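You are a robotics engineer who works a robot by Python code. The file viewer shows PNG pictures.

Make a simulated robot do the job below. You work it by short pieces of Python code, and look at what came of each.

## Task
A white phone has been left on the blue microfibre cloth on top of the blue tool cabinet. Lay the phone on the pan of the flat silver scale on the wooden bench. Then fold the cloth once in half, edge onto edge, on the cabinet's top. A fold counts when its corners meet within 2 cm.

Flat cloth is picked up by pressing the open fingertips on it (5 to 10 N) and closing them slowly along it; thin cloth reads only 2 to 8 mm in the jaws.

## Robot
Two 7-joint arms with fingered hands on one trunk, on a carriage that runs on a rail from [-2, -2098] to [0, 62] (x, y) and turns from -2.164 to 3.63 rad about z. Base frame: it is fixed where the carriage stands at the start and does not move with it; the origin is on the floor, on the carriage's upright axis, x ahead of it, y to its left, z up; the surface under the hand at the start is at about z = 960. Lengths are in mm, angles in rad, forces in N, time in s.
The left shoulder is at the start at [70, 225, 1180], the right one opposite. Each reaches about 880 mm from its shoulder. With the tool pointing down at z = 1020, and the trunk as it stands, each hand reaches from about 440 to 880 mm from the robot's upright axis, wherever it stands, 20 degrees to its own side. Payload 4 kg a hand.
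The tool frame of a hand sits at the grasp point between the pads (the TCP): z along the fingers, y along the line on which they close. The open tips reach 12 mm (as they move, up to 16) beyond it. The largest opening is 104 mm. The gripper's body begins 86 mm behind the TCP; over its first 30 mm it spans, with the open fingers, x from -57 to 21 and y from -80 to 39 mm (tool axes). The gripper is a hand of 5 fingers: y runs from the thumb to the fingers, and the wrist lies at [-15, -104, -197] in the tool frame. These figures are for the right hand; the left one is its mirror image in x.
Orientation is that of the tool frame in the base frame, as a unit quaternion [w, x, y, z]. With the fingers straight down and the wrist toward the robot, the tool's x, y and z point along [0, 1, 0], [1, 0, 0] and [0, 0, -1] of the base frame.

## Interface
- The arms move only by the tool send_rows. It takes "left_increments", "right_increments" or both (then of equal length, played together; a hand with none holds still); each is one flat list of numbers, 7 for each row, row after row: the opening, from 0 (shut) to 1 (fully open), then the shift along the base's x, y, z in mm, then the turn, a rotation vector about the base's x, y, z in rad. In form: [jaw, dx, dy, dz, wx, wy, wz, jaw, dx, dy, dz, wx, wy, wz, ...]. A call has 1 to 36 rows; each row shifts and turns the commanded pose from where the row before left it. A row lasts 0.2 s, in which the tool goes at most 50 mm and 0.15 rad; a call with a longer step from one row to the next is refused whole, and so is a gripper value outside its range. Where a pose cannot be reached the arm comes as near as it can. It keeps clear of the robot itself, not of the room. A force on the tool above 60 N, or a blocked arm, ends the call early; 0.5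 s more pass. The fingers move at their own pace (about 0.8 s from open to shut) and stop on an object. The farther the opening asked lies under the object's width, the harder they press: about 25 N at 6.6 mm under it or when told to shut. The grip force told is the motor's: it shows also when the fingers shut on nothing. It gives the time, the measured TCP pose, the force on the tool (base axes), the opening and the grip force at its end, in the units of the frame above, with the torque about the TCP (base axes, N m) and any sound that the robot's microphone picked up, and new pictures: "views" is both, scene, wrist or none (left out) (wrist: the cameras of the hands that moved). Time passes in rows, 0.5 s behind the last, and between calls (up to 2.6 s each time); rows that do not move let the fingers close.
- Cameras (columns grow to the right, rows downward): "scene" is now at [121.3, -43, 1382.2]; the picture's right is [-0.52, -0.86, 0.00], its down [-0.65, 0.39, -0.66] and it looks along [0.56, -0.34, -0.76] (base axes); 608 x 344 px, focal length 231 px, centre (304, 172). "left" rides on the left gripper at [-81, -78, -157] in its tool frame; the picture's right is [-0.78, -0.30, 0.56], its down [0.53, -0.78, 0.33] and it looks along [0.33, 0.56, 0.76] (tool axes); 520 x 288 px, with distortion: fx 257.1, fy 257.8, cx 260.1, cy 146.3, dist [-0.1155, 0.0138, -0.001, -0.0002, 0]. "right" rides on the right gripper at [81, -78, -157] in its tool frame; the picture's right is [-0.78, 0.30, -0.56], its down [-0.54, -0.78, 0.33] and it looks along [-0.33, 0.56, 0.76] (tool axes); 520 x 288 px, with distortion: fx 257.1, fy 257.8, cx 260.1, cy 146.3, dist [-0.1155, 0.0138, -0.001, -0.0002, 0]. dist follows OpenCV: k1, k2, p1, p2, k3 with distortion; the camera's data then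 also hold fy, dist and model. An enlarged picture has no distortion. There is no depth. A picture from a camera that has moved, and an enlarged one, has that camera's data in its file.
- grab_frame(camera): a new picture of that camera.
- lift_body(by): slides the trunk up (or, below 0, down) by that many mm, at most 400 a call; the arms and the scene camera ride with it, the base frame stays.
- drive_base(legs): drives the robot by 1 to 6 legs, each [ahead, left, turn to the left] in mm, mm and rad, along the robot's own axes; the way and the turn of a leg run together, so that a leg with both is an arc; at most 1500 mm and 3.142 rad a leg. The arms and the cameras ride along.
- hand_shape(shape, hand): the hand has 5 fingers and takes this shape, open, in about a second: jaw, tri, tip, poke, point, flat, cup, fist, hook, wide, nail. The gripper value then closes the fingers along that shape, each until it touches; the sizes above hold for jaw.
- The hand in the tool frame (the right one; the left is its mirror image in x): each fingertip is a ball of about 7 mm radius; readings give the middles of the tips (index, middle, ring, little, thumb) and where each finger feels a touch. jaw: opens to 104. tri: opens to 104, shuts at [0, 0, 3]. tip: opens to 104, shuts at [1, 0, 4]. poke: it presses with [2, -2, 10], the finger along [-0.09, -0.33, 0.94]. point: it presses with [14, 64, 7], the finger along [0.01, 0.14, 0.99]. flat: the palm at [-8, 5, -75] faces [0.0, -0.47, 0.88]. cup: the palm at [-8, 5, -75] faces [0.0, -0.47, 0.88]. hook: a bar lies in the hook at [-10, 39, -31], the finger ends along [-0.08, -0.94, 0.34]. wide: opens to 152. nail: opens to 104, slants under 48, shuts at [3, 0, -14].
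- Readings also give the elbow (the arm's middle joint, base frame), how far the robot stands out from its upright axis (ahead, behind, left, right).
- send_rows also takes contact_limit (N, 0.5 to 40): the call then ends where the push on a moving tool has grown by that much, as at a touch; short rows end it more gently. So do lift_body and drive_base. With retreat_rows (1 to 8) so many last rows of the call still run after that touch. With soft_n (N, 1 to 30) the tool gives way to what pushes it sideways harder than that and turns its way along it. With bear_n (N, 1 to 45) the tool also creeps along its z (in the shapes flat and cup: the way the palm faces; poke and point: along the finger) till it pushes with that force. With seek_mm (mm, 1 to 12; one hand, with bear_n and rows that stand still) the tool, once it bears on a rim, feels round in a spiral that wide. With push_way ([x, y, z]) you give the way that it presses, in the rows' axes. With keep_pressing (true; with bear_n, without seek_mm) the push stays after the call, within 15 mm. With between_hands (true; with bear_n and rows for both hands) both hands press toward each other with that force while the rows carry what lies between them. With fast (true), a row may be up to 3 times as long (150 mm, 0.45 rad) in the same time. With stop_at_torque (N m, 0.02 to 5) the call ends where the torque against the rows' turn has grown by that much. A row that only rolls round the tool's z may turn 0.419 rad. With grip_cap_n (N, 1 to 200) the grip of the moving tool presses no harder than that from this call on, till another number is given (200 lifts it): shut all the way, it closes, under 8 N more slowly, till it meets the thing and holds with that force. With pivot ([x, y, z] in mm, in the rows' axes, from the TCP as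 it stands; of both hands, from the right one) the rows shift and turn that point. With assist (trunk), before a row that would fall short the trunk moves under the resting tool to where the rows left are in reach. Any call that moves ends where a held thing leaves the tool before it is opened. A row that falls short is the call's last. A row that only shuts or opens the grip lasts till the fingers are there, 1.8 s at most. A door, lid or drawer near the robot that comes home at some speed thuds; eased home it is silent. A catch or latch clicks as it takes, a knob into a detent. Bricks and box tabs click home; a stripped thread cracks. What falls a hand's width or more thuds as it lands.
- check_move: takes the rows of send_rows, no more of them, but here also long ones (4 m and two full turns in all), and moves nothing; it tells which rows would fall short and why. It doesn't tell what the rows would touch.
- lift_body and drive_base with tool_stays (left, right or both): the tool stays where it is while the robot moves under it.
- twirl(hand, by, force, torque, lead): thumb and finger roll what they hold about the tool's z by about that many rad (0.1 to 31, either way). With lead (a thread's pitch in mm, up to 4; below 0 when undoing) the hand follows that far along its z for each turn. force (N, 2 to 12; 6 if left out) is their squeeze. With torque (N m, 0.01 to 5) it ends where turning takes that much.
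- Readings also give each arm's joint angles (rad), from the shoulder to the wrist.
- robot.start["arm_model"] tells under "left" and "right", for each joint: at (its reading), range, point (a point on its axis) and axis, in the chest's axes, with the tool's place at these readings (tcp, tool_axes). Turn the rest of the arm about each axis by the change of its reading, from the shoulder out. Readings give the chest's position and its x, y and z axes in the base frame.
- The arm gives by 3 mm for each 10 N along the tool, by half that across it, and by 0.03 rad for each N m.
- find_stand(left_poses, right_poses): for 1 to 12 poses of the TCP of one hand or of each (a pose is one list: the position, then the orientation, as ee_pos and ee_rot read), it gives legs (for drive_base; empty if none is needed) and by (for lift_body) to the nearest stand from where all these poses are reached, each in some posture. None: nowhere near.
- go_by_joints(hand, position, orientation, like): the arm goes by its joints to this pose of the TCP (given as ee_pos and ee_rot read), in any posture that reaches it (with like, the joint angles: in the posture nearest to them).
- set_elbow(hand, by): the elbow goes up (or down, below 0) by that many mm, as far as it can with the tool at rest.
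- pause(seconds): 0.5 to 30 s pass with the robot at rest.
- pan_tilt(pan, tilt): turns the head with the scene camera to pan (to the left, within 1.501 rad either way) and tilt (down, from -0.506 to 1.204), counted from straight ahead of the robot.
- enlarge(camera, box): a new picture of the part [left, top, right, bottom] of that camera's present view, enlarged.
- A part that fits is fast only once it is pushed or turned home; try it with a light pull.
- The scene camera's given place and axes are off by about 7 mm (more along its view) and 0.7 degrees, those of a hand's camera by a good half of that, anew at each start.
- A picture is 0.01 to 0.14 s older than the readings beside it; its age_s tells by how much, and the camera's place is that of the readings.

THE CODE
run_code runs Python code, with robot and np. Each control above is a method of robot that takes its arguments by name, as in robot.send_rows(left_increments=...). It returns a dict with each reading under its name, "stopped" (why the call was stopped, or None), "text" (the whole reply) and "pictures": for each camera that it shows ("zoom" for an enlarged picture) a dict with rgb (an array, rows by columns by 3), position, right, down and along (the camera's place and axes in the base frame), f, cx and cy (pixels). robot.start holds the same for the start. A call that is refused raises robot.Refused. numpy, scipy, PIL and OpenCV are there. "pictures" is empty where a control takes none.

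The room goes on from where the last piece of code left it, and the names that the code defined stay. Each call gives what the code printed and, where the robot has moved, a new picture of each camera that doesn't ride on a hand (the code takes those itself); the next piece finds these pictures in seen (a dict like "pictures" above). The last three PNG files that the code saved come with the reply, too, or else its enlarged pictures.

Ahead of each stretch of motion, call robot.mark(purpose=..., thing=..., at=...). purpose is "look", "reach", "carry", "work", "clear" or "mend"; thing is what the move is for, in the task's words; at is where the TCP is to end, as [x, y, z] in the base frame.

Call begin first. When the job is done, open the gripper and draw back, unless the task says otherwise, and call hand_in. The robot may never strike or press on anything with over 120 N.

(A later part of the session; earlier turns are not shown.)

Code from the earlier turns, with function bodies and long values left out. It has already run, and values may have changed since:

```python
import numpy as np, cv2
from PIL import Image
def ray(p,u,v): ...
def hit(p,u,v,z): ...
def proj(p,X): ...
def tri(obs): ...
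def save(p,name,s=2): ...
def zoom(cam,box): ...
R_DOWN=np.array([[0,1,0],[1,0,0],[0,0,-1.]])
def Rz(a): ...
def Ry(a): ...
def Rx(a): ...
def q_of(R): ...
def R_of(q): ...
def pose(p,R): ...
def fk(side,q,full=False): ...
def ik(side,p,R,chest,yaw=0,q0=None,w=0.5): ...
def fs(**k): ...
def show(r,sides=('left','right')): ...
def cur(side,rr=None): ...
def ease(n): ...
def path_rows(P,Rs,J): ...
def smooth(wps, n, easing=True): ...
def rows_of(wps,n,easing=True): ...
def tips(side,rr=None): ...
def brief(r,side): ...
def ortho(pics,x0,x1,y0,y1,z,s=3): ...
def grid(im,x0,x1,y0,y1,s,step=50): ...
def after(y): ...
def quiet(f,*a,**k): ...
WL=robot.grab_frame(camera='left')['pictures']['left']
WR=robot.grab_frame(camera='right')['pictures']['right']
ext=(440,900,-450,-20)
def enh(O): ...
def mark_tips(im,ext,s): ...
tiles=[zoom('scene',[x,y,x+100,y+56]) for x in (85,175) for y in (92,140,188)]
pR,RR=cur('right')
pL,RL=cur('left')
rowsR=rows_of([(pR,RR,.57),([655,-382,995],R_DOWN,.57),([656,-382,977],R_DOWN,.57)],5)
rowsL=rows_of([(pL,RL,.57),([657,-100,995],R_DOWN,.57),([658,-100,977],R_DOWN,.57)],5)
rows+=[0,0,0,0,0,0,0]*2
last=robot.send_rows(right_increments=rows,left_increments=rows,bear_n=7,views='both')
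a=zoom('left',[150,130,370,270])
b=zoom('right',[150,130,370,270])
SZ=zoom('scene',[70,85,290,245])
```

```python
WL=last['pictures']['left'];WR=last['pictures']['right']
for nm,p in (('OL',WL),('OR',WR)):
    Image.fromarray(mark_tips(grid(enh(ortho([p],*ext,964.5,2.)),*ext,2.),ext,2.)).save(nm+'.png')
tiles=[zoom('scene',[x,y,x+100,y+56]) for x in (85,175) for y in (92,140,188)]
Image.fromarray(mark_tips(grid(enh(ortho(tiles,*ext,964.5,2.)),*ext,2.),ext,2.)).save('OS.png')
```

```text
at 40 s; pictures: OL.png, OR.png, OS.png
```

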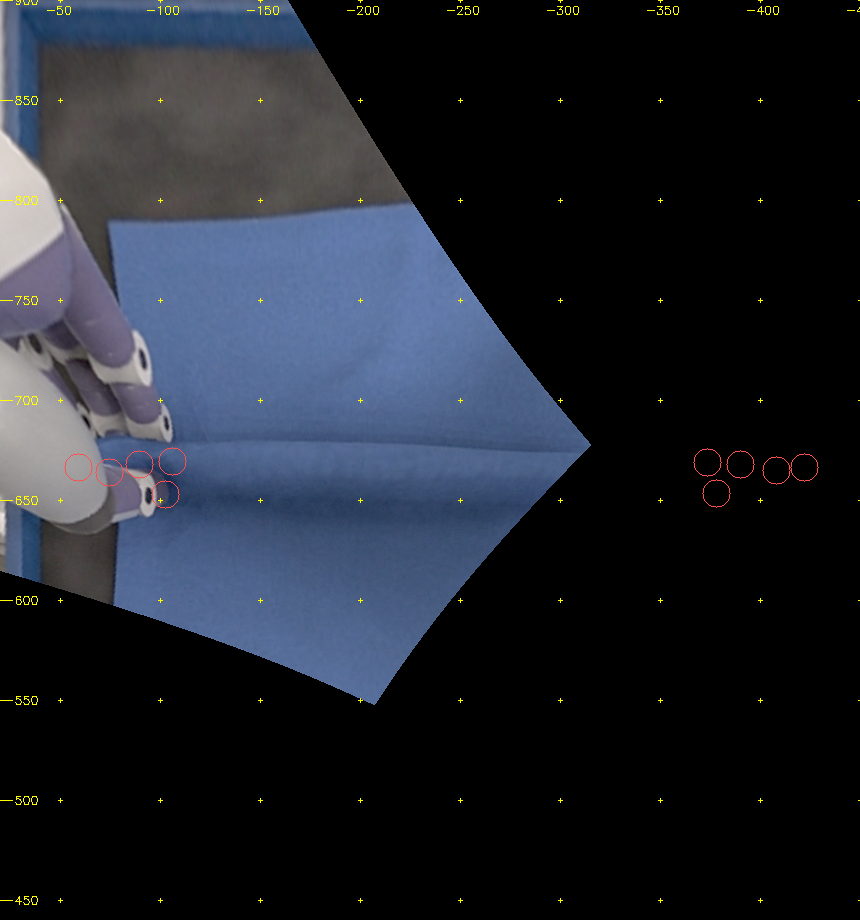

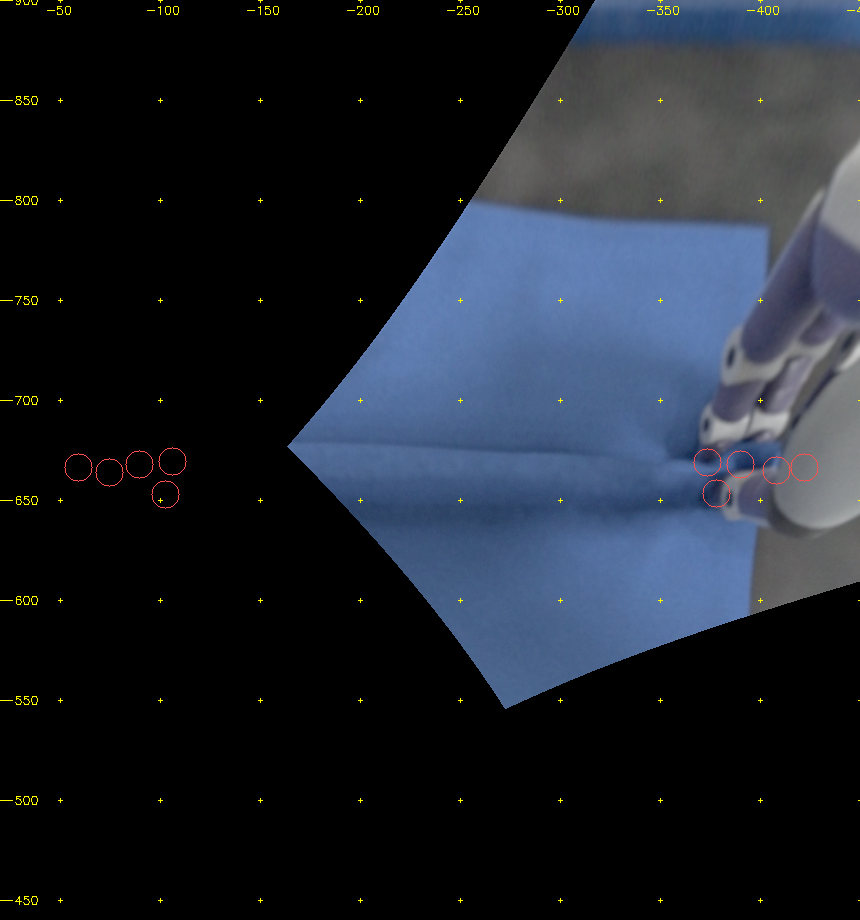

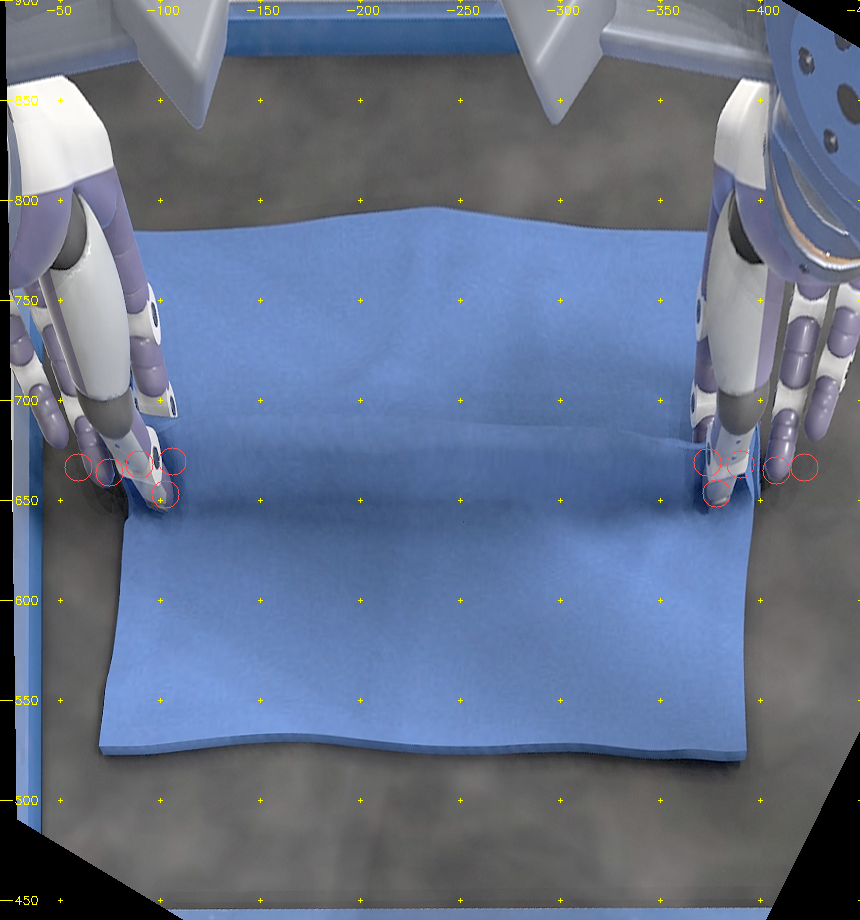

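```python
pR,RR=cur('right'); pL,RL=cur('left')
robot.mark(purpose='work',thing='blue microfibre cloth',at=[700,-382,1122])
rowsR=rows_of([(pR,RR,0),(pR+[6,-0.5,45],R_DOWN,0),([700,pR[1]-1.5,1124],R_DOWN,0)],12)
rowsL=rows_of([(pL,RL,0),(pL+[6,0.5,45],R_DOWN,0),([700,pL[1]+1.5,1124],R_DOWN,0)],12)
last=robot.send_rows(right_increments=rowsR,left_increments=rowsL,views='both')
brief(last,'left');brief(last,'right')
Image.fromarray(np.hstack([enh(last['pictures']['left']['rgb']),enh(last['pictures']['right']['rgb'])])).save('H.png')
SZ=zoom('scene',[50,40,290,210]); save(SZ,'SZ.png')
```

```text
rows 12 max step 16.3 max turn 0.004
rows 12 max step 16.3 max turn 0.003
t 43.3 stopped None
  left ee_pos [700.9, -99.2, 1118.7]
  left ee_rot [-0.004, 0.708, 0.706, -0.002]
  left force [-0.8, -1.9, -0.8]
  left wrist_torque [-0.01, 0.01, 0.02]
  left width 5.1
  left grip_force 25.2
  left fingertips [[-9.8, 10.2, 3.9], [11.2, 10.2, 3.4], [26.0, 5.0, -0.2], [42.2, 8.2, -12.4], [-2.7, -2.0, -0.2]]
  left joint angles [1.677, 0.496, -1.316, 1.304, 1.126, -1.44, 0.775]
t 43.3 stopped None
  right ee_pos [700.7, -382.0, 1118.7]
  right ee_rot [-0.002, 0.707, 0.707, -0.006]
  right force [0.0, 2.1, 0.1]
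  right wrist_torque [0.0, 0.01, 0.03]
  right width 6.4
  right grip_force 25.2
  right fingertips [[5.5, 11.1, 4.1], [-11.4, 10.7, 3.2], [-28.0, 6.6, 0.8], [-42.2, 8.0, -12.0], [0.5, -2.7, -0.4]]
  right joint angles [1.634, 0.457, -1.239, 1.29, 1.066, -1.485, 0.766]
at 45 s; pictures: scene, H.png, SZ.png
```

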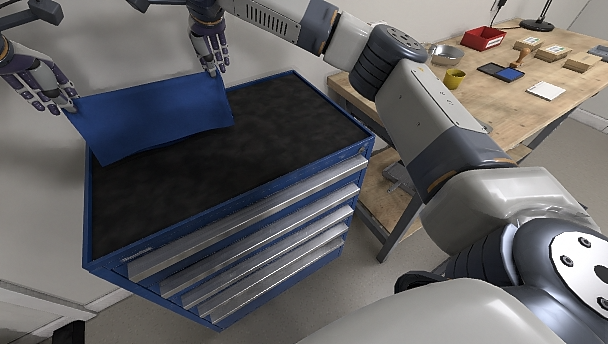

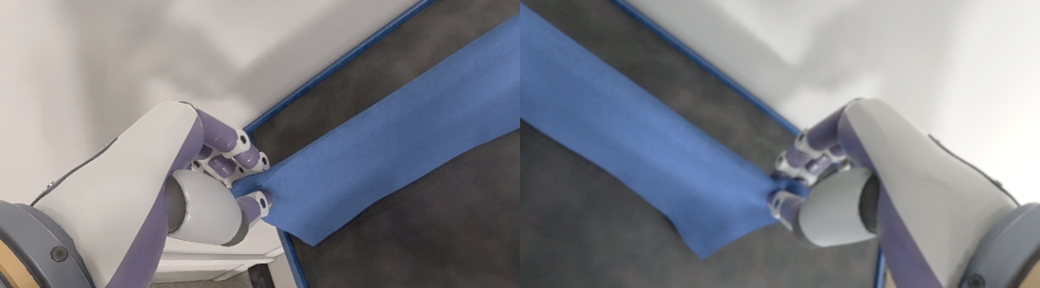

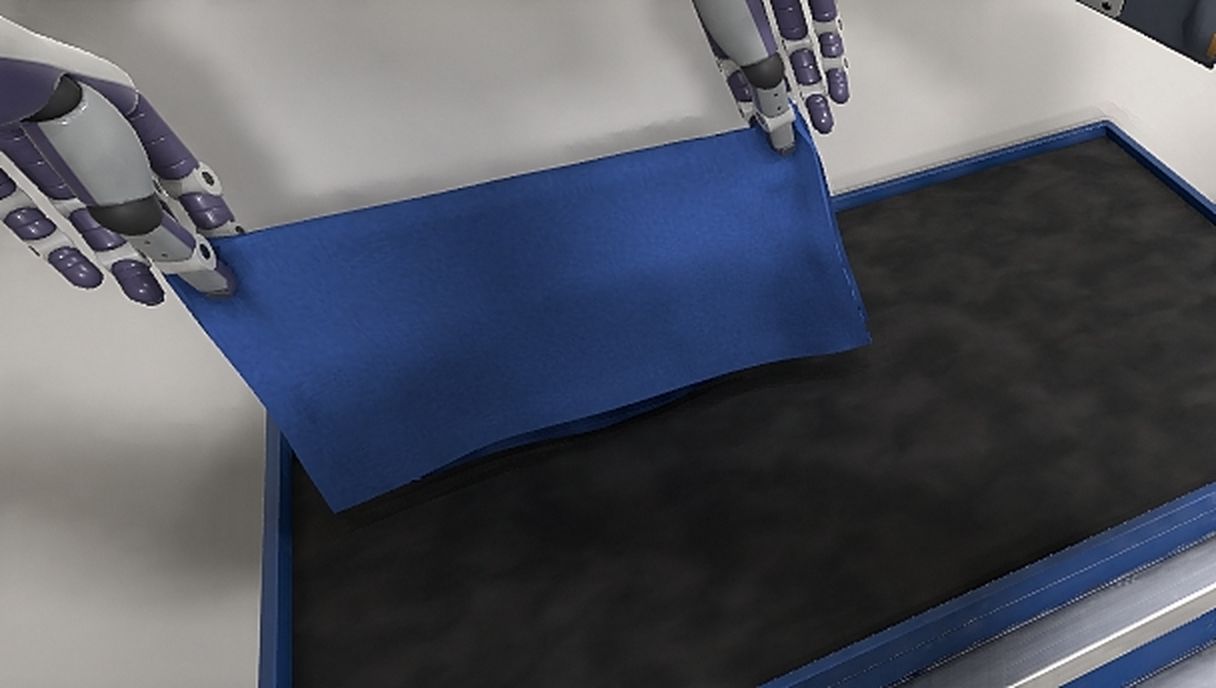

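```python
WL=last['pictures']['left'];WR=last['pictures']['right']
print('L',tri([(SZ,335/2,512/2),(WL,315,246)]),'R',tri([(SZ,871/2,345/2),(WR,181,260)]))
a=zoom('left',[230,170,400,265]); b=zoom('right',[110,170,280,270]); c=zoom('scene',[200,70,260,135]); d=zoom('scene',[70,120,150,175])
Image.fromarray(np.hstack([enh(a['rgb']),enh(b['rgb'])])).save('H.png')
Image.fromarray(np.hstack([enh(d['rgb']),enh(c['rgb'])])).save('H2.png')
```

```text
L (array([674.64, -72.24, 982.59]), [0.9574533925366362, 0.9574533925366991]) R (array([ 648.79, -388.28,  992.53]), [0.6191629138434782, 0.6191629138435637])
at 49 s; pictures: H.png, H2.png
```

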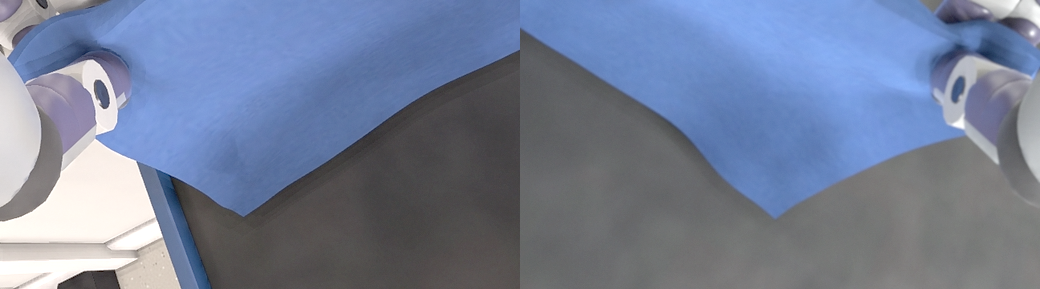

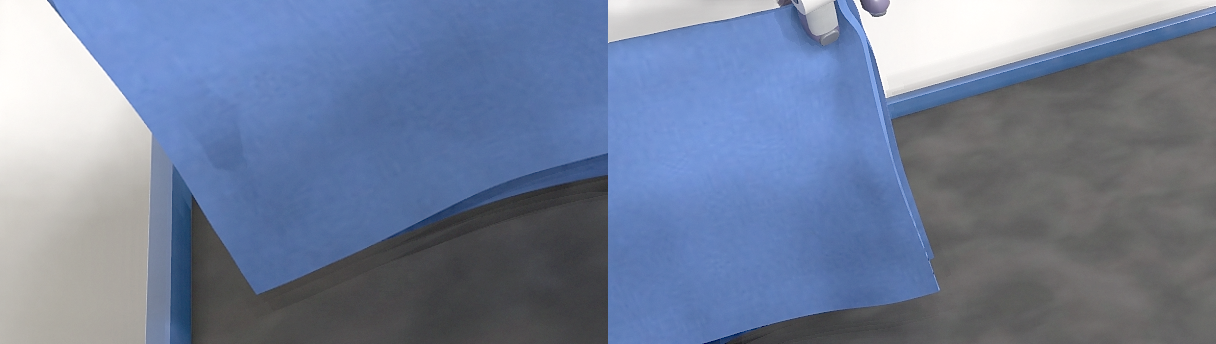

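```python
pR,RR=cur('right'); pL,RL=cur('left')
def lay(p,R):
    y=p[1]
    return [(p,R,0),([675,y,1114],Ry(-20)@R_DOWN,0),([640,y,1090],Ry(-33)@R_DOWN,0),([585,y,1040],Ry(-34)@R_DOWN,0),([535,y,990],Ry(-31)@R_DOWN,0)]
rowsR=rows_of(lay(pR,RR),20); rowsL=rows_of(lay(pL,RL),20)
ck=robot.check_move(right_increments=rowsR,left_increments=rowsL)['text']; print(ck)
if ck.startswith('every'):
    robot.mark(purpose='work',thing='blue microfibre cloth',at=[535,-382,990])
    last=robot.send_rows(right_increments=rowsR,left_increments=rowsL,views='both')
    brief(last,'left');brief(last,'right'); print(last['left_elbow'],last['right_elbow'])
    WL=last['pictures']['left'];WR=last['pictures']['right']; save(WL,'WL.png'); save(WR,'WR.png')
    SZ=zoom('scene',[70,90,310,250]); save(SZ,'SZ.png')
```

```text
rows 20 max step 13.4 max turn 0.122
rows 20 max step 13.4 max turn 0.12
every row is in reach
left fingertips at the last pose, as now bent (base frame): [[546.0, -108.0, 992.0], [544.0, -86.0, 992.0], [538.0, -71.0, 992.0], [535.0, -56.0, 1004.0], [533.0, -100.0, 989.0]]
right fingertips at the last pose, as now bent (base frame): [[547.0, -377.0, 992.0], [545.0, -393.0, 992.0], [541.0, -410.0, 992.0], [536.0, -424.0, 1004.0], [532.0, -381.0, 988.0]]
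t 57.2 stopped None
  left ee_pos [533.4, -97.8, 989.6]
  left ee_rot [0.19, 0.678, 0.684, 0.192]
  left force [0.5, -1.3, 0.0]
  left wrist_torque [-0.03, 0.0, 0.01]
  left width 4.6
  left grip_force 24.9
  left fingertips [[-9.8, 10.2, 3.9], [12.1, 10.7, 4.4], [26.0, 5.0, -0.2], [42.2, 8.2, -12.4], [-1.5, -1.5, 0.4]]
  left joint angles [1.279, 0.888, -1.546, 2.358, 0.106, -1.48, 1.546]
t 57.2 stopped None
  right ee_pos [535.7, -381.1, 989.2]
  right ee_rot [0.189, 0.68, 0.683, 0.19]
  right force [0.2, 1.6, 0.0]
  right wrist_torque [0.0, -0.01, 0.04]
  right width 5.7
  right grip_force 24.9
  right fingertips [[4.9, 13.1, 5.3], [-11.4, 10.7, 3.2], [-27.7, 6.4, 0.5], [-43.7, 8.0, -11.8], [1.3, -1.7, -0.2]]
  right joint angles [1.194, 0.855, -1.456, 2.346, 0.093, -1.489, 1.485]
[291.7, 228.1, 1115.2] [291.2, -712.5, 1092.6]
at 59 s; pictures: scene, WL.png, WR.png, SZ.png
```

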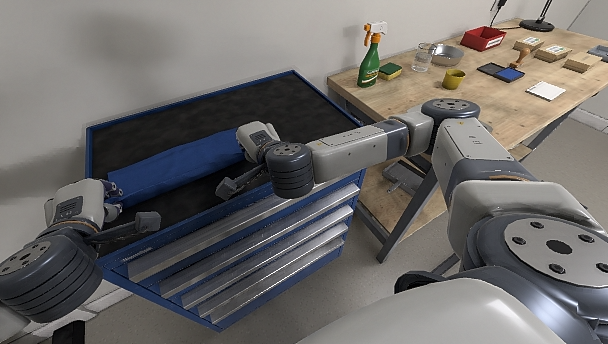

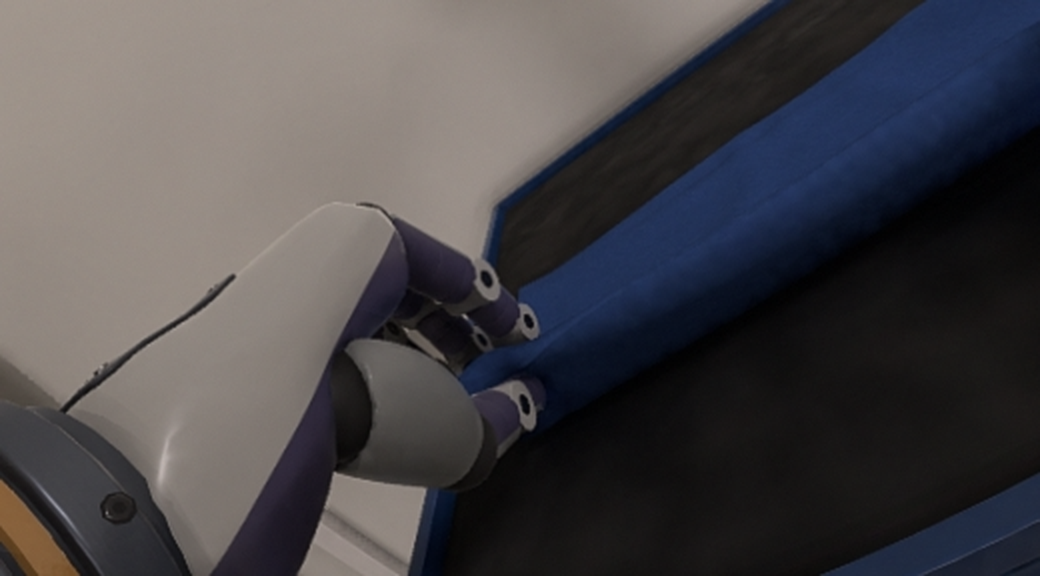

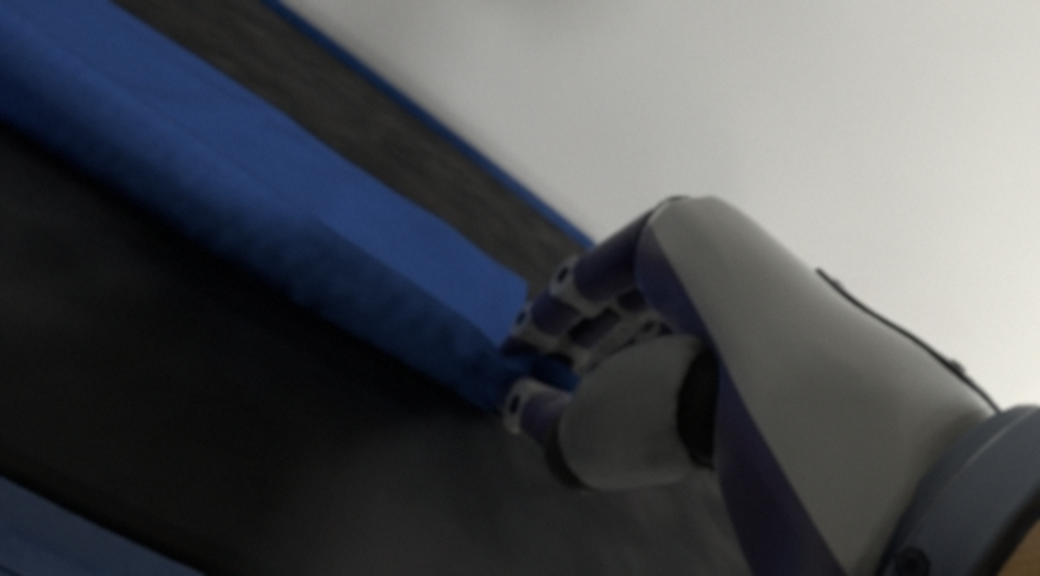

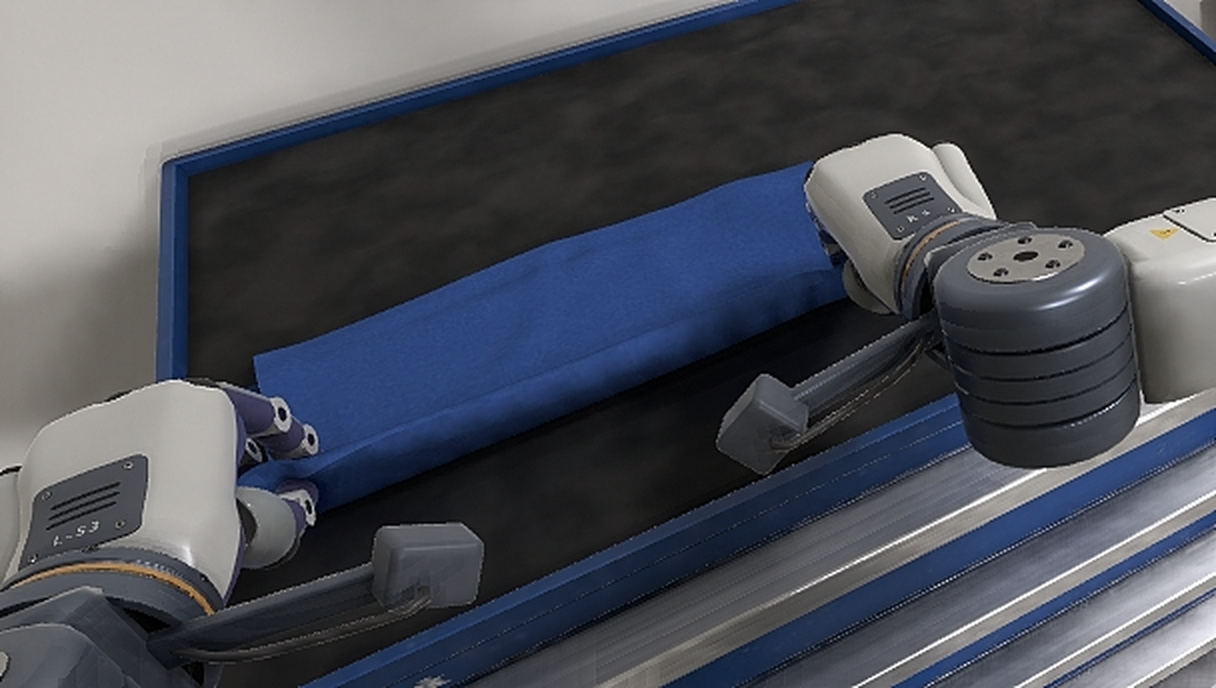

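```python
A1=zoom('scene',[105,150,165,195]); A2=zoom('scene',[190,115,250,155]); A3=zoom('left',[240,110,330,170]); A4=zoom('right',[190,100,280,180])
Image.fromarray(np.hstack([enh(A1['rgb']),enh(A2['rgb'])])).save('H2.png')
Image.fromarray(np.hstack([enh(A3['rgb']),enh(A4['rgb'])])).save('H.png')
tiles=[zoom('scene',[x,y,x+100,y+56]) for x in (85,175) for y in (92,140,188)]
Image.fromarray(mark_tips(grid(enh(ortho(tiles,*ext,969,2.)),*ext,2.),ext,2.)).save('OS.png')
print('L',tri([(SZ,253/2,355/2),(WL,518/2,289/2)]),hit(WL,518/2,289/2,969),hit(SZ,253/2,355/2,969),'R',hit(WR,527/2,281/2,969))
```

```text
L (array([665.43, -73.52, 968.7 ]), [1.5446489465733055, 1.5446489465731383]) [664.1  -72.39 969.  ] [665.61 -75.11 969.  ] R [ 678.46 -409.1   969.  ]
at 63 s; pictures: H2.png, H.png, OS.png
```

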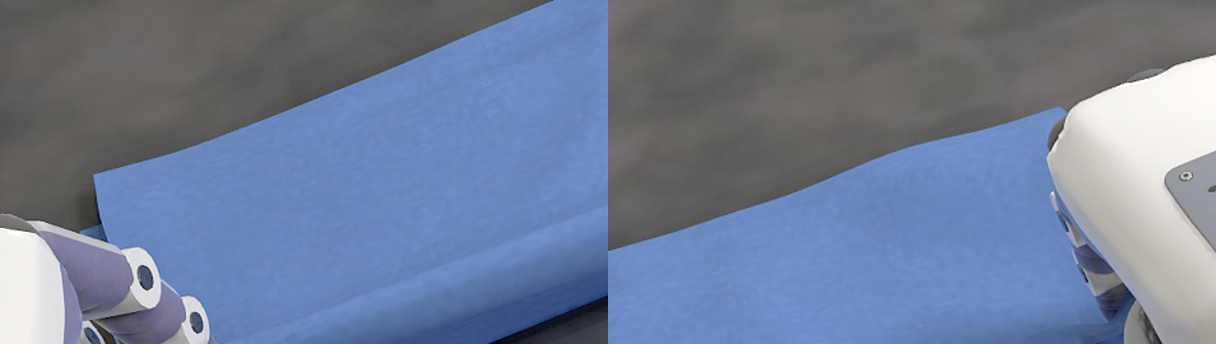

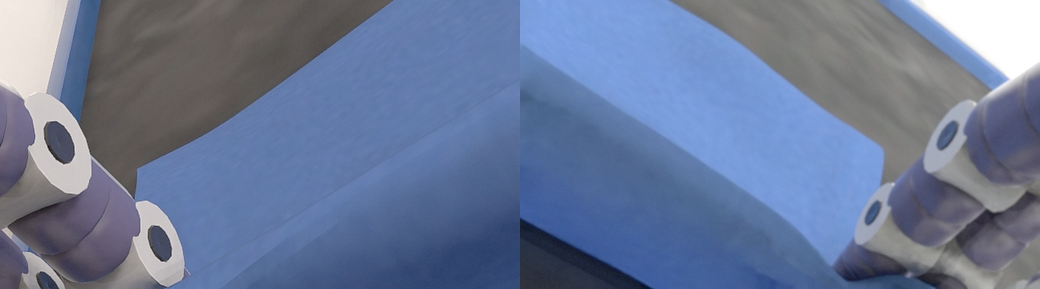

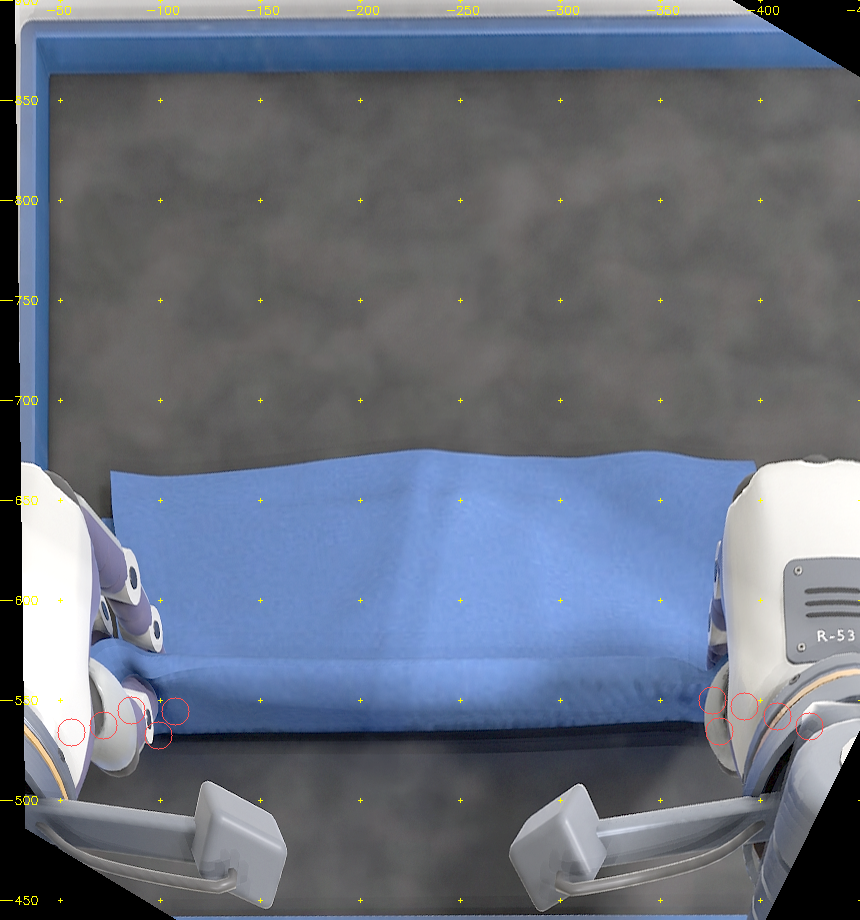

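```python
def stretch(im,lo=1,hi=99.5):
    im=np.asarray(im).astype(float); g=im; a,b=np.percentile(g,lo),np.percentile(g,hi)
    return (np.clip((g-a)/(b-a),0,1)**0.7*255).astype(np.uint8)
def avgzoom(cam,box,n=4):
    ps=[zoom(cam,box) for _ in range(n)]; p=dict(ps[0]); p['rgb']=np.mean([q['rgb'] for q in ps],0); return p
B1=avgzoom('scene',[110,165,140,190],2)
Image.fromarray(stretch(B1['rgb'])).resize((1216,688),Image.LANCZOS).save('B1.png')
B2=avgzoom('scene',[110,115,250,210],3)
g=B2['rgb'][...,2]; m=g>np.median(g[B2['rgb'][...,2]>1.5*B2['rgb'][...,0]])*0.6
vals=g[(B2['rgb'][...,2]>1.6*B2['rgb'][...,0])]; lo,hi=np.percentile(vals,25),np.percentile(vals,99.7)
Image.fromarray((np.clip((cv2.GaussianBlur(g,(0,0),1.0)-lo)/(hi-lo),0,1)*255).astype(np.uint8)).resize((1216,688),Image.LANCZOS).save('B2.png')
B3=avgzoom('left',[235,125,295,195],2)
Image.fromarray(stretch(B3['rgb'])).resize((1040,578),Image.LANCZOS).save('B3.png')
```

```text
at 63 s; pictures: B1.png, B2.png, B3.png
```

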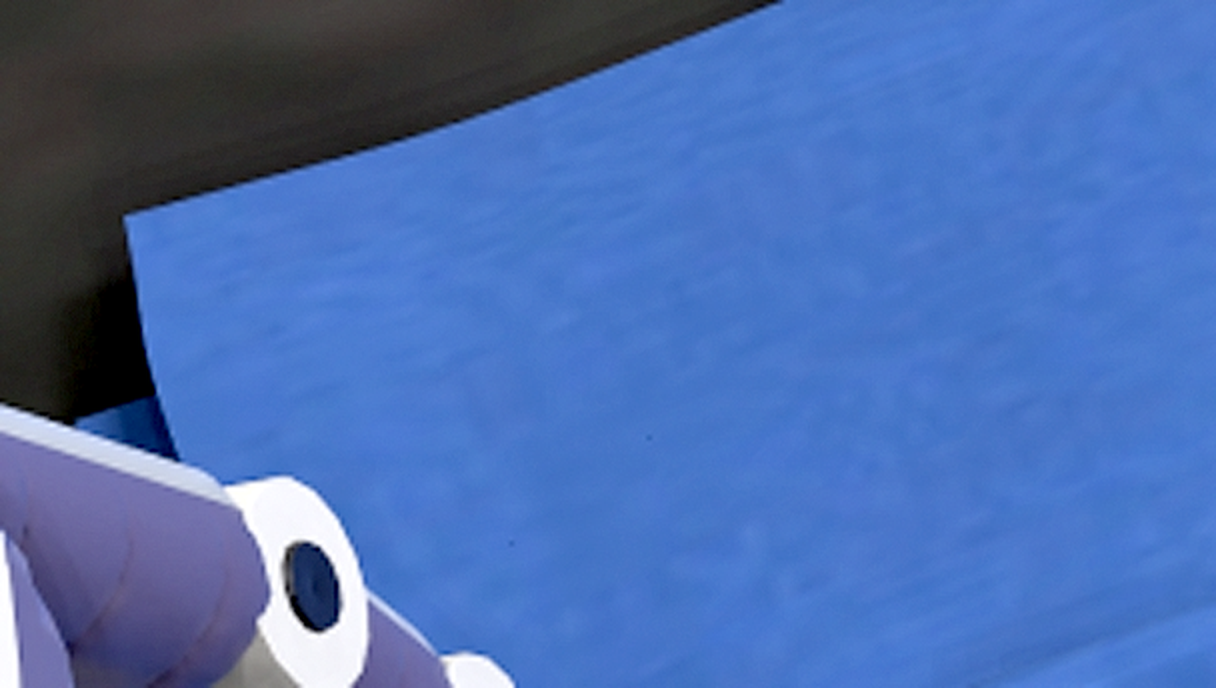

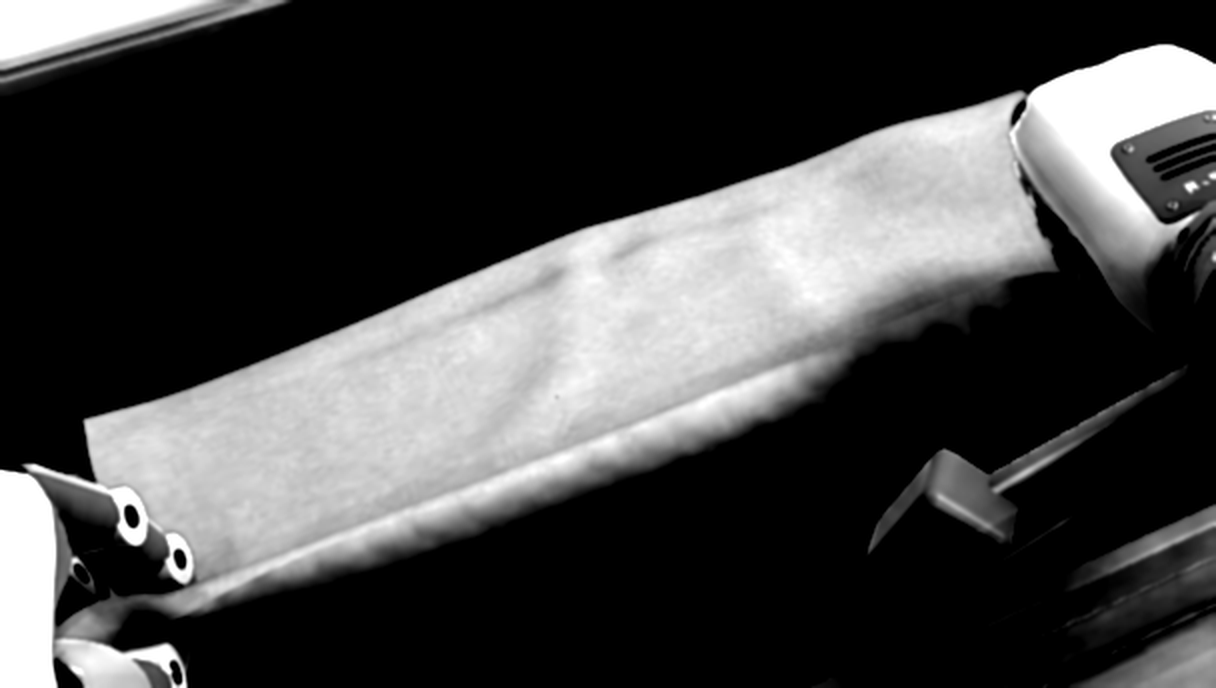

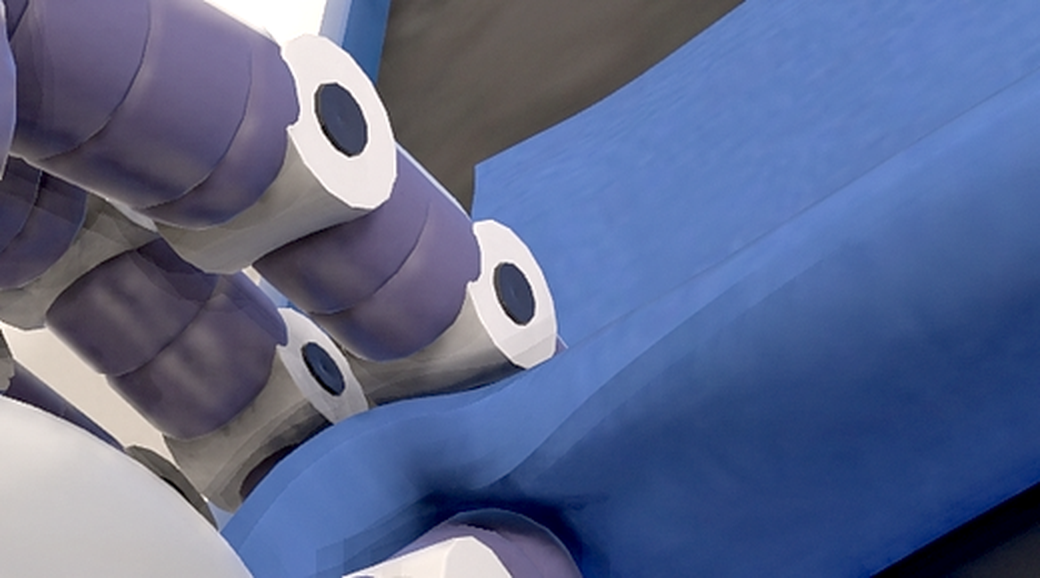

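```python
pR,RR=cur('right'); pL,RL=cur('left')
rowsR=rows_of([(pR,RR,0),(pR+[-30,0,-1],RR,0)],6); rowsL=rows_of([(pL,RL,0),(pL+[-30,0,-1],RL,0)],6)
ck=robot.check_move(right_increments=rowsR,left_increments=rowsL)['text']; print(ck)
if ck.startswith('every'):
    robot.mark(purpose='work',thing='blue microfibre cloth',at=[505,-381,988])
    last=robot.send_rows(right_increments=rowsR,left_increments=rowsL,views='both',contact_limit=8)
    brief(last,'left');brief(last,'right')
    WL=last['pictures']['left'];WR=last['pictures']['right']
    A1=zoom('scene',[105,160,165,205]); A2=zoom('scene',[195,120,255,165]); A3=zoom('left',[240,110,330,170]); A4=zoom('right',[190,100,280,180])
    Image.fromarray(np.hstack([enh(A1['rgb']),enh(A2['rgb'])])).save('H2.png')
    Image.fromarray(np.hstack([enh(A3['rgb']),enh(A4['rgb'])])).save('H.png')
    tiles=[zoom('scene',[x,y,x+100,y+56]) for x in (85,175) for y in (92,140,188)]
    Image.fromarray(mark_tips(grid(enh(ortho(tiles,*ext,969,2.)),*ext,2.),ext,2.)).save('OS.png')
```

```text
rows 6 max step 6.1 max turn 0.0
rows 6 max step 6.1 max turn 0.0
every row is in reach
left fingertips at the last pose, as now bent (base frame): [[516.0, -108.0, 991.0], [516.0, -86.0, 991.0], [508.0, -71.0, 991.0], [505.0, -56.0, 1003.0], [503.0, -100.0, 988.0]]
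right fingertips at the last pose, as now bent (base frame): [[518.0, -377.0, 991.0], [516.0, -393.0, 991.0], [510.0, -410.0, 991.0], [506.0, -425.0, 1003.0], [503.0, -381.0, 987.0]]
t 65.2 stopped None
  left ee_pos [504.2, -99.7, 990.8]
  left ee_rot [0.19, 0.678, 0.683, 0.192]
  left force [-0.1, -1.1, 0.3]
  left wrist_torque [0.0, 0.01, 0.01]
  left width 4.6
  left grip_force 25.7
  left fingertips [[-9.8, 10.2, 3.9], [12.1, 10.7, 4.4], [26.0, 5.0, -0.2], [42.2, 8.2, -12.4], [-1.5, -1.5, 0.4]]
  left joint angles [1.25, 0.901, -1.55, 2.45, 0.073, -1.56, 1.559]
t 65.2 stopped None
  right ee_pos [505.1, -382.1, 988.5]
  right ee_rot [0.188, 0.68, 0.683, 0.19]
  right force [0.7, 1.0, 0.9]
  right wrist_torque [0.01, 0.01, 0.02]
  right width 5.7
  right grip_force 25.5
  right fingertips [[4.9, 13.1, 5.3], [-11.4, 10.7, 3.2], [-27.7, 6.4, 0.5], [-43.7, 8.0, -11.8], [1.3, -1.7, -0.2]]
  right joint angles [1.183, 0.869, -1.482, 2.438, 0.063, -1.566, 1.511]
at 65 s; pictures: scene, H2.png, H.png, OS.png
```

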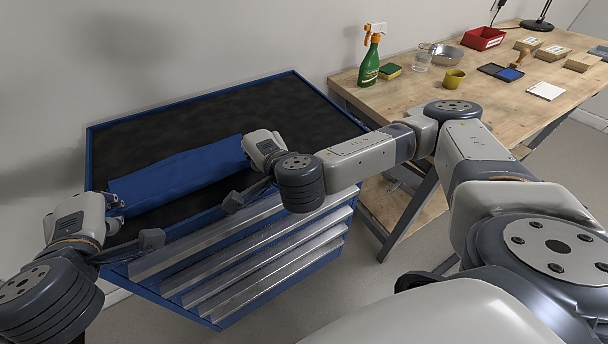

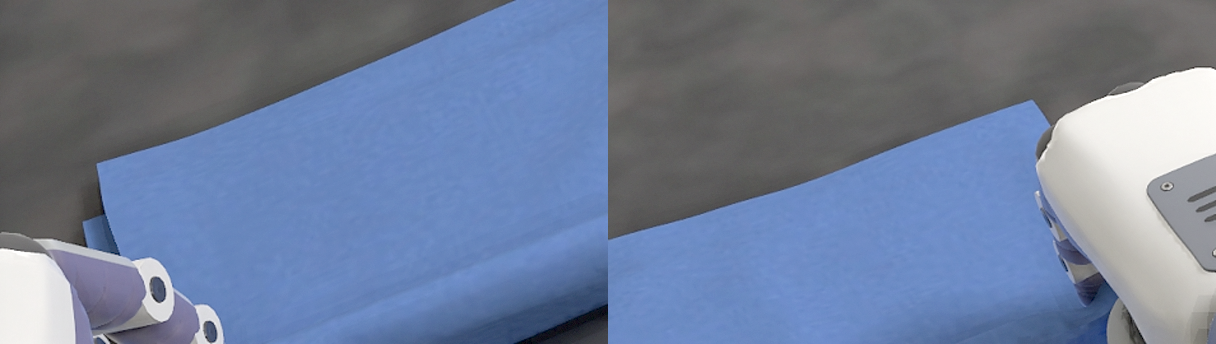

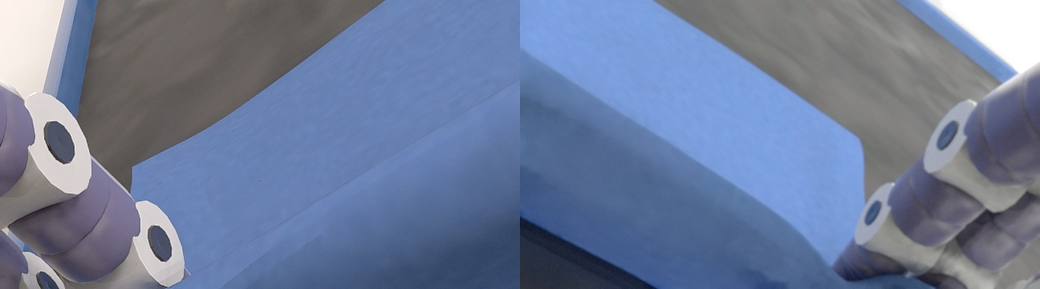

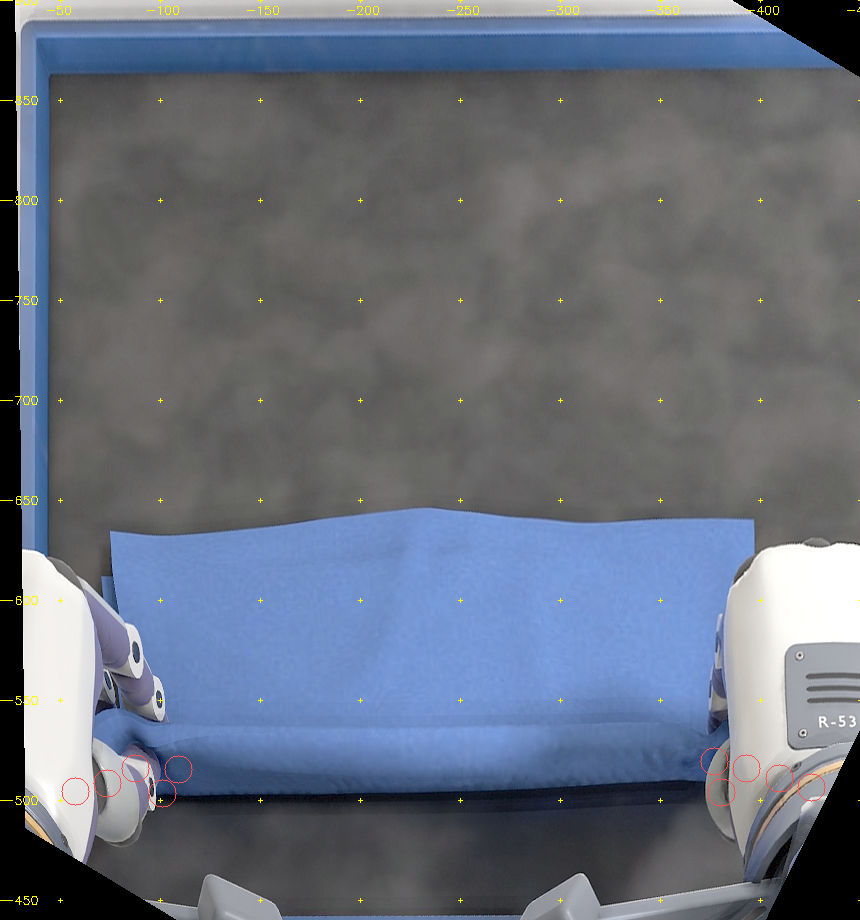

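```python
tiles=[avgzoom('scene',[x,y,x+90,y+51],4) for x,y in ((95,160),(130,140),(170,122),(150,160),(185,145))]
e2=(500,680,-420,-50)
def ortho_f(pics,e,z,s):
    return ortho(pics,*e,z,s).astype(float)
O=ortho_f(tiles,e2,969,3.2)
g=cv2.GaussianBlur(O.sum(2),(0,0),3); m=(O[...,2]>1.6*O[...,0])&(O[...,2]>60)
lo,hi=np.percentile(g[m],22),np.percentile(g[m],99.5)
G=(np.clip((g-lo)/(hi-lo),0,1)*255).astype(np.uint8)
Image.fromarray(grid(np.dstack([G]*3),*e2,3.2,step=25)).save('G.png')
tr=[avgzoom('right',[x,y,x+140,y+78],3) for x,y in ((20,0),(90,50),(150,100),(40,50))]
O=ortho_f(tr,e2,969,3.2)
g=cv2.GaussianBlur(O.sum(2),(0,0),3); m=(O[...,2]>1.6*O[...,0])&(O[...,2]>60)
lo,hi=np.percentile(g[m],35),np.percentile(g[m],99.5)
Image.fromarray(grid(enh(O),*e2,3.2,step=25)).save('G2.png')
print('TL',tri([(A1,97,163),(A3,133,167)]),'TR',tri([(A2,1033-608,100),(A4,859-520,138)]))
for z in (965,969): print(z,'TL',hit(A1,97,163,z),hit(A3,133,167,z),'BL',hit(A1,83,221,z),'TR',hit(A2,1033-608,100,z),hit(A4,859-520,138,z))
```

```text
TL (array([634.5 , -73.08, 968.77]), [1.9224483193492186, 1.9224483193493438]) TR (array([ 634.27, -395.88,  973.4 ]), [0.11060033872647873, 0.11060033872653247])
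965 TL [639.76 -72.98 965.  ] [643.33 -67.54 965.  ] BL [616.98 -68.57 965.  ] TR [ 644.92 -398.01  965.  ] [ 655.4 -403.2  965. ]
969 TL [634.77 -75.05 969.  ] [633.5  -71.42 969.  ] BL [612.22 -70.68 969.  ] TR [ 639.88 -396.95  969.  ] [ 645.27 -399.75  969.  ]
at 65 s; pictures: G.png, G2.png
```

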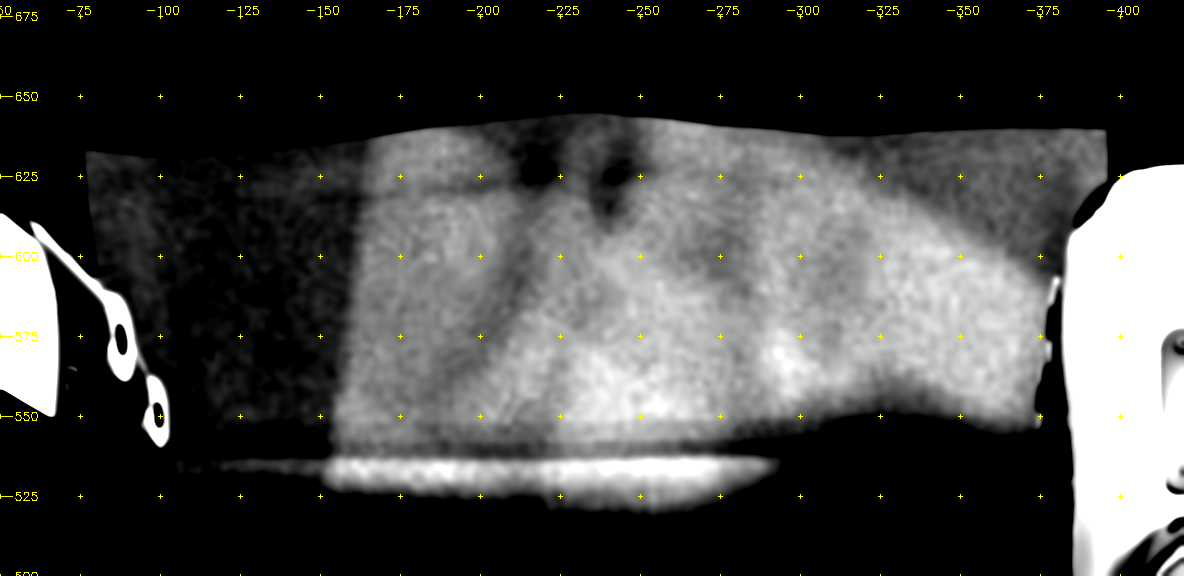

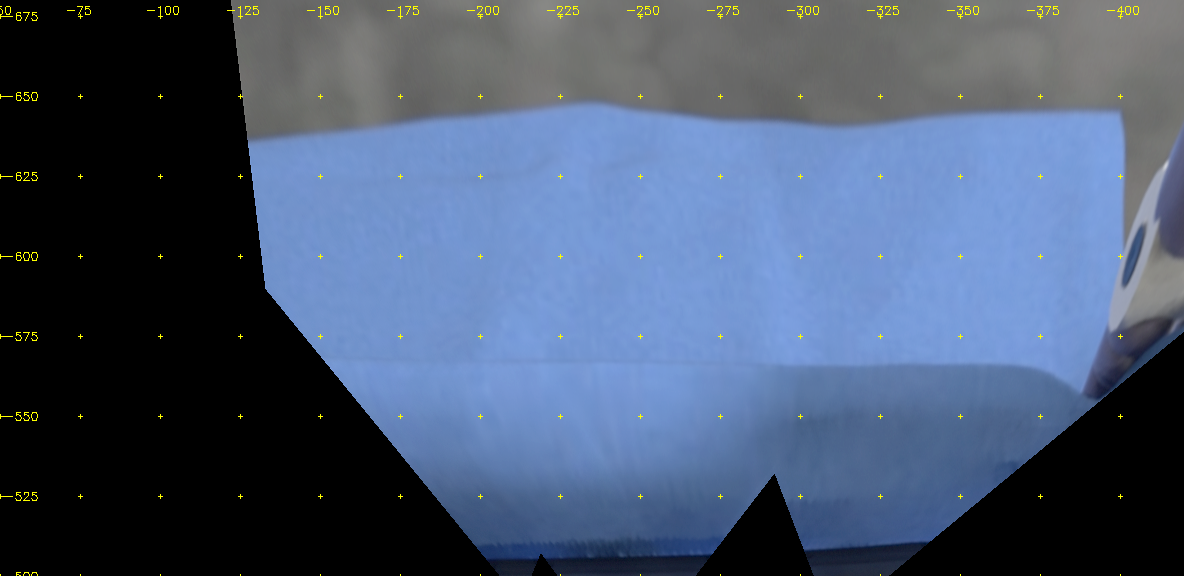

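```python
pR,RR=cur('right'); pL,RL=cur('left')
def look_corners():
    global A1,A2,A3,A4
    A1=zoom('scene',[100,160,160,205]); A2=zoom('scene',[205,120,265,165])
    Image.fromarray(np.hstack([enh(A1['rgb']),enh(A2['rgb'])])).save('H2.png')
    A3=zoom('left',[200,100,340,230]); A4=zoom('right',[180,100,320,230])
    Image.fromarray(np.hstack([enh(A3['rgb']),enh(A4['rgb'])])).save('H.png')
    t=zoom('scene',[90,115,270,235])
    Image.fromarray(mark_tips(grid(enh(ortho([t],440,720,-450,-20,967,2.5)),440,720,-450,-20,2.5),(440,720,-450,-20),2.5)).save('OS.png')
for tilt in (52,48,44,40):
    Rt=Ry(-tilt)@R_DOWN
    rowsR=quiet(rows_of,[(pR,RR,0),([508,pR[1],1020],Rt,0)],7); rowsL=quiet(rows_of,[(pL,RL,0),([508,pL[1],1020],Rt,0)],7)
    ck=robot.check_move(right_increments=rowsR,left_increments=rowsL)['text']; print(tilt,ck.split('\n')[0])
    q,e,mg=ik('left',[508,pL[1],1020],Rt,np.array(last['chest position']),q0=last['left_joint angles']); print(q,e,mg,[(v+last['chest position']).round(0) for v in fk('left',q,True)[2][3:]])
```

```text
52 every row is in reach
[ 1.17  0.9  -1.67  2.47 -0.46 -1.6   1.63] 0.0014738045185730892 0.043888761678327004 [array([ 279.,  234., 1087.]), array([ 294.,  132., 1072.]), array([ 288.,  -85., 1059.]), array([ 343.,  -85., 1058.])]
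48 every row is in reach
[ 1.2   0.9  -1.64  2.48 -0.34 -1.59  1.61] 0.001143292790926314 0.031261561693632256 [array([ 281.,  235., 1094.]), array([ 297.,  133., 1082.]), array([ 292.,  -85., 1074.]), array([ 346.,  -85., 1070.])]
44 every row is in reach
[ 1.23  0.91 -1.6   2.49 -0.21 -1.59  1.59] 0.0007843625057341437 0.025074860656224107 [array([ 283.,  235., 1101.]), array([ 300.,  133., 1092.]), array([ 296.,  -85., 1089.]), array([ 350.,  -85., 1081.])]
40 every row is in reach
[ 1.26  0.91 -1.57  2.49 -0.08 -1.58  1.57] 0.00041165562582976895 0.02547978565372233 [array([ 285.,  235., 1108.]), array([ 303.,  133., 1103.]), array([ 301.,  -85., 1104.]), array([ 355.,  -85., 1092.])]
at 65 s; pictures: scene
```

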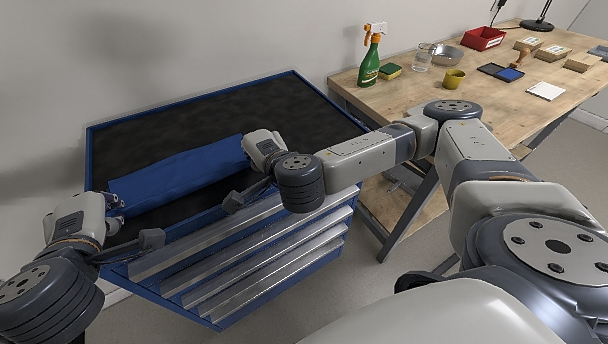

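```python
Rt=Ry(-52)@R_DOWN
rowsR=rows_of([(pR,RR,0),([511,pR[1],1020],Rt,0)],7); rowsL=rows_of([(pL,RL,0),([511,pL[1],1020],Rt,0)],7)
robot.mark(purpose='mend',thing='blue microfibre cloth',at=[511,-382,1020])
last=robot.send_rows(right_increments=rowsR,left_increments=rowsL,views='both')
brief(last,'left');brief(last,'right')
look_corners()
```

```text
rows 7 max step 5.7 max turn 0.065
rows 7 max step 5.3 max turn 0.064
t 66.9 stopped None
  left ee_pos [512.2, -98.4, 1017.8]
  left ee_rot [0.307, 0.636, 0.637, 0.308]
  left force [-0.1, -1.4, -0.1]
  left wrist_torque [0.0, 0.0, -0.04]
  left width 4.4
  left grip_force 25.0
  left fingertips [[-10.4, 11.6, 4.3], [12.1, 10.7, 4.4], [26.0, 5.0, -0.2], [42.0, 7.0, -11.8], [-2.0, -0.3, -0.3]]
  left joint angles [1.169, 0.904, -1.67, 2.454, -0.456, -1.58, 1.637]
t 66.9 stopped None
  right ee_pos [509.7, -380.0, 1019.4]
  right ee_rot [0.311, 0.635, 0.636, 0.309]
  right force [0.6, 1.4, -0.1]
  right wrist_torque [0.03, 0.03, 0.02]
  right width 5.7
  right grip_force 24.8
  right fingertips [[4.9, 13.1, 5.3], [-11.1, 11.7, 4.3], [-27.7, 6.4, 0.5], [-43.7, 8.0, -11.8], [1.1, -0.7, -0.1]]
  right joint angles [1.108, 0.867, -1.607, 2.452, -0.473, -1.593, 1.583]
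at 67 s; pictures: scene, H2.png, H.png, OS.png
```

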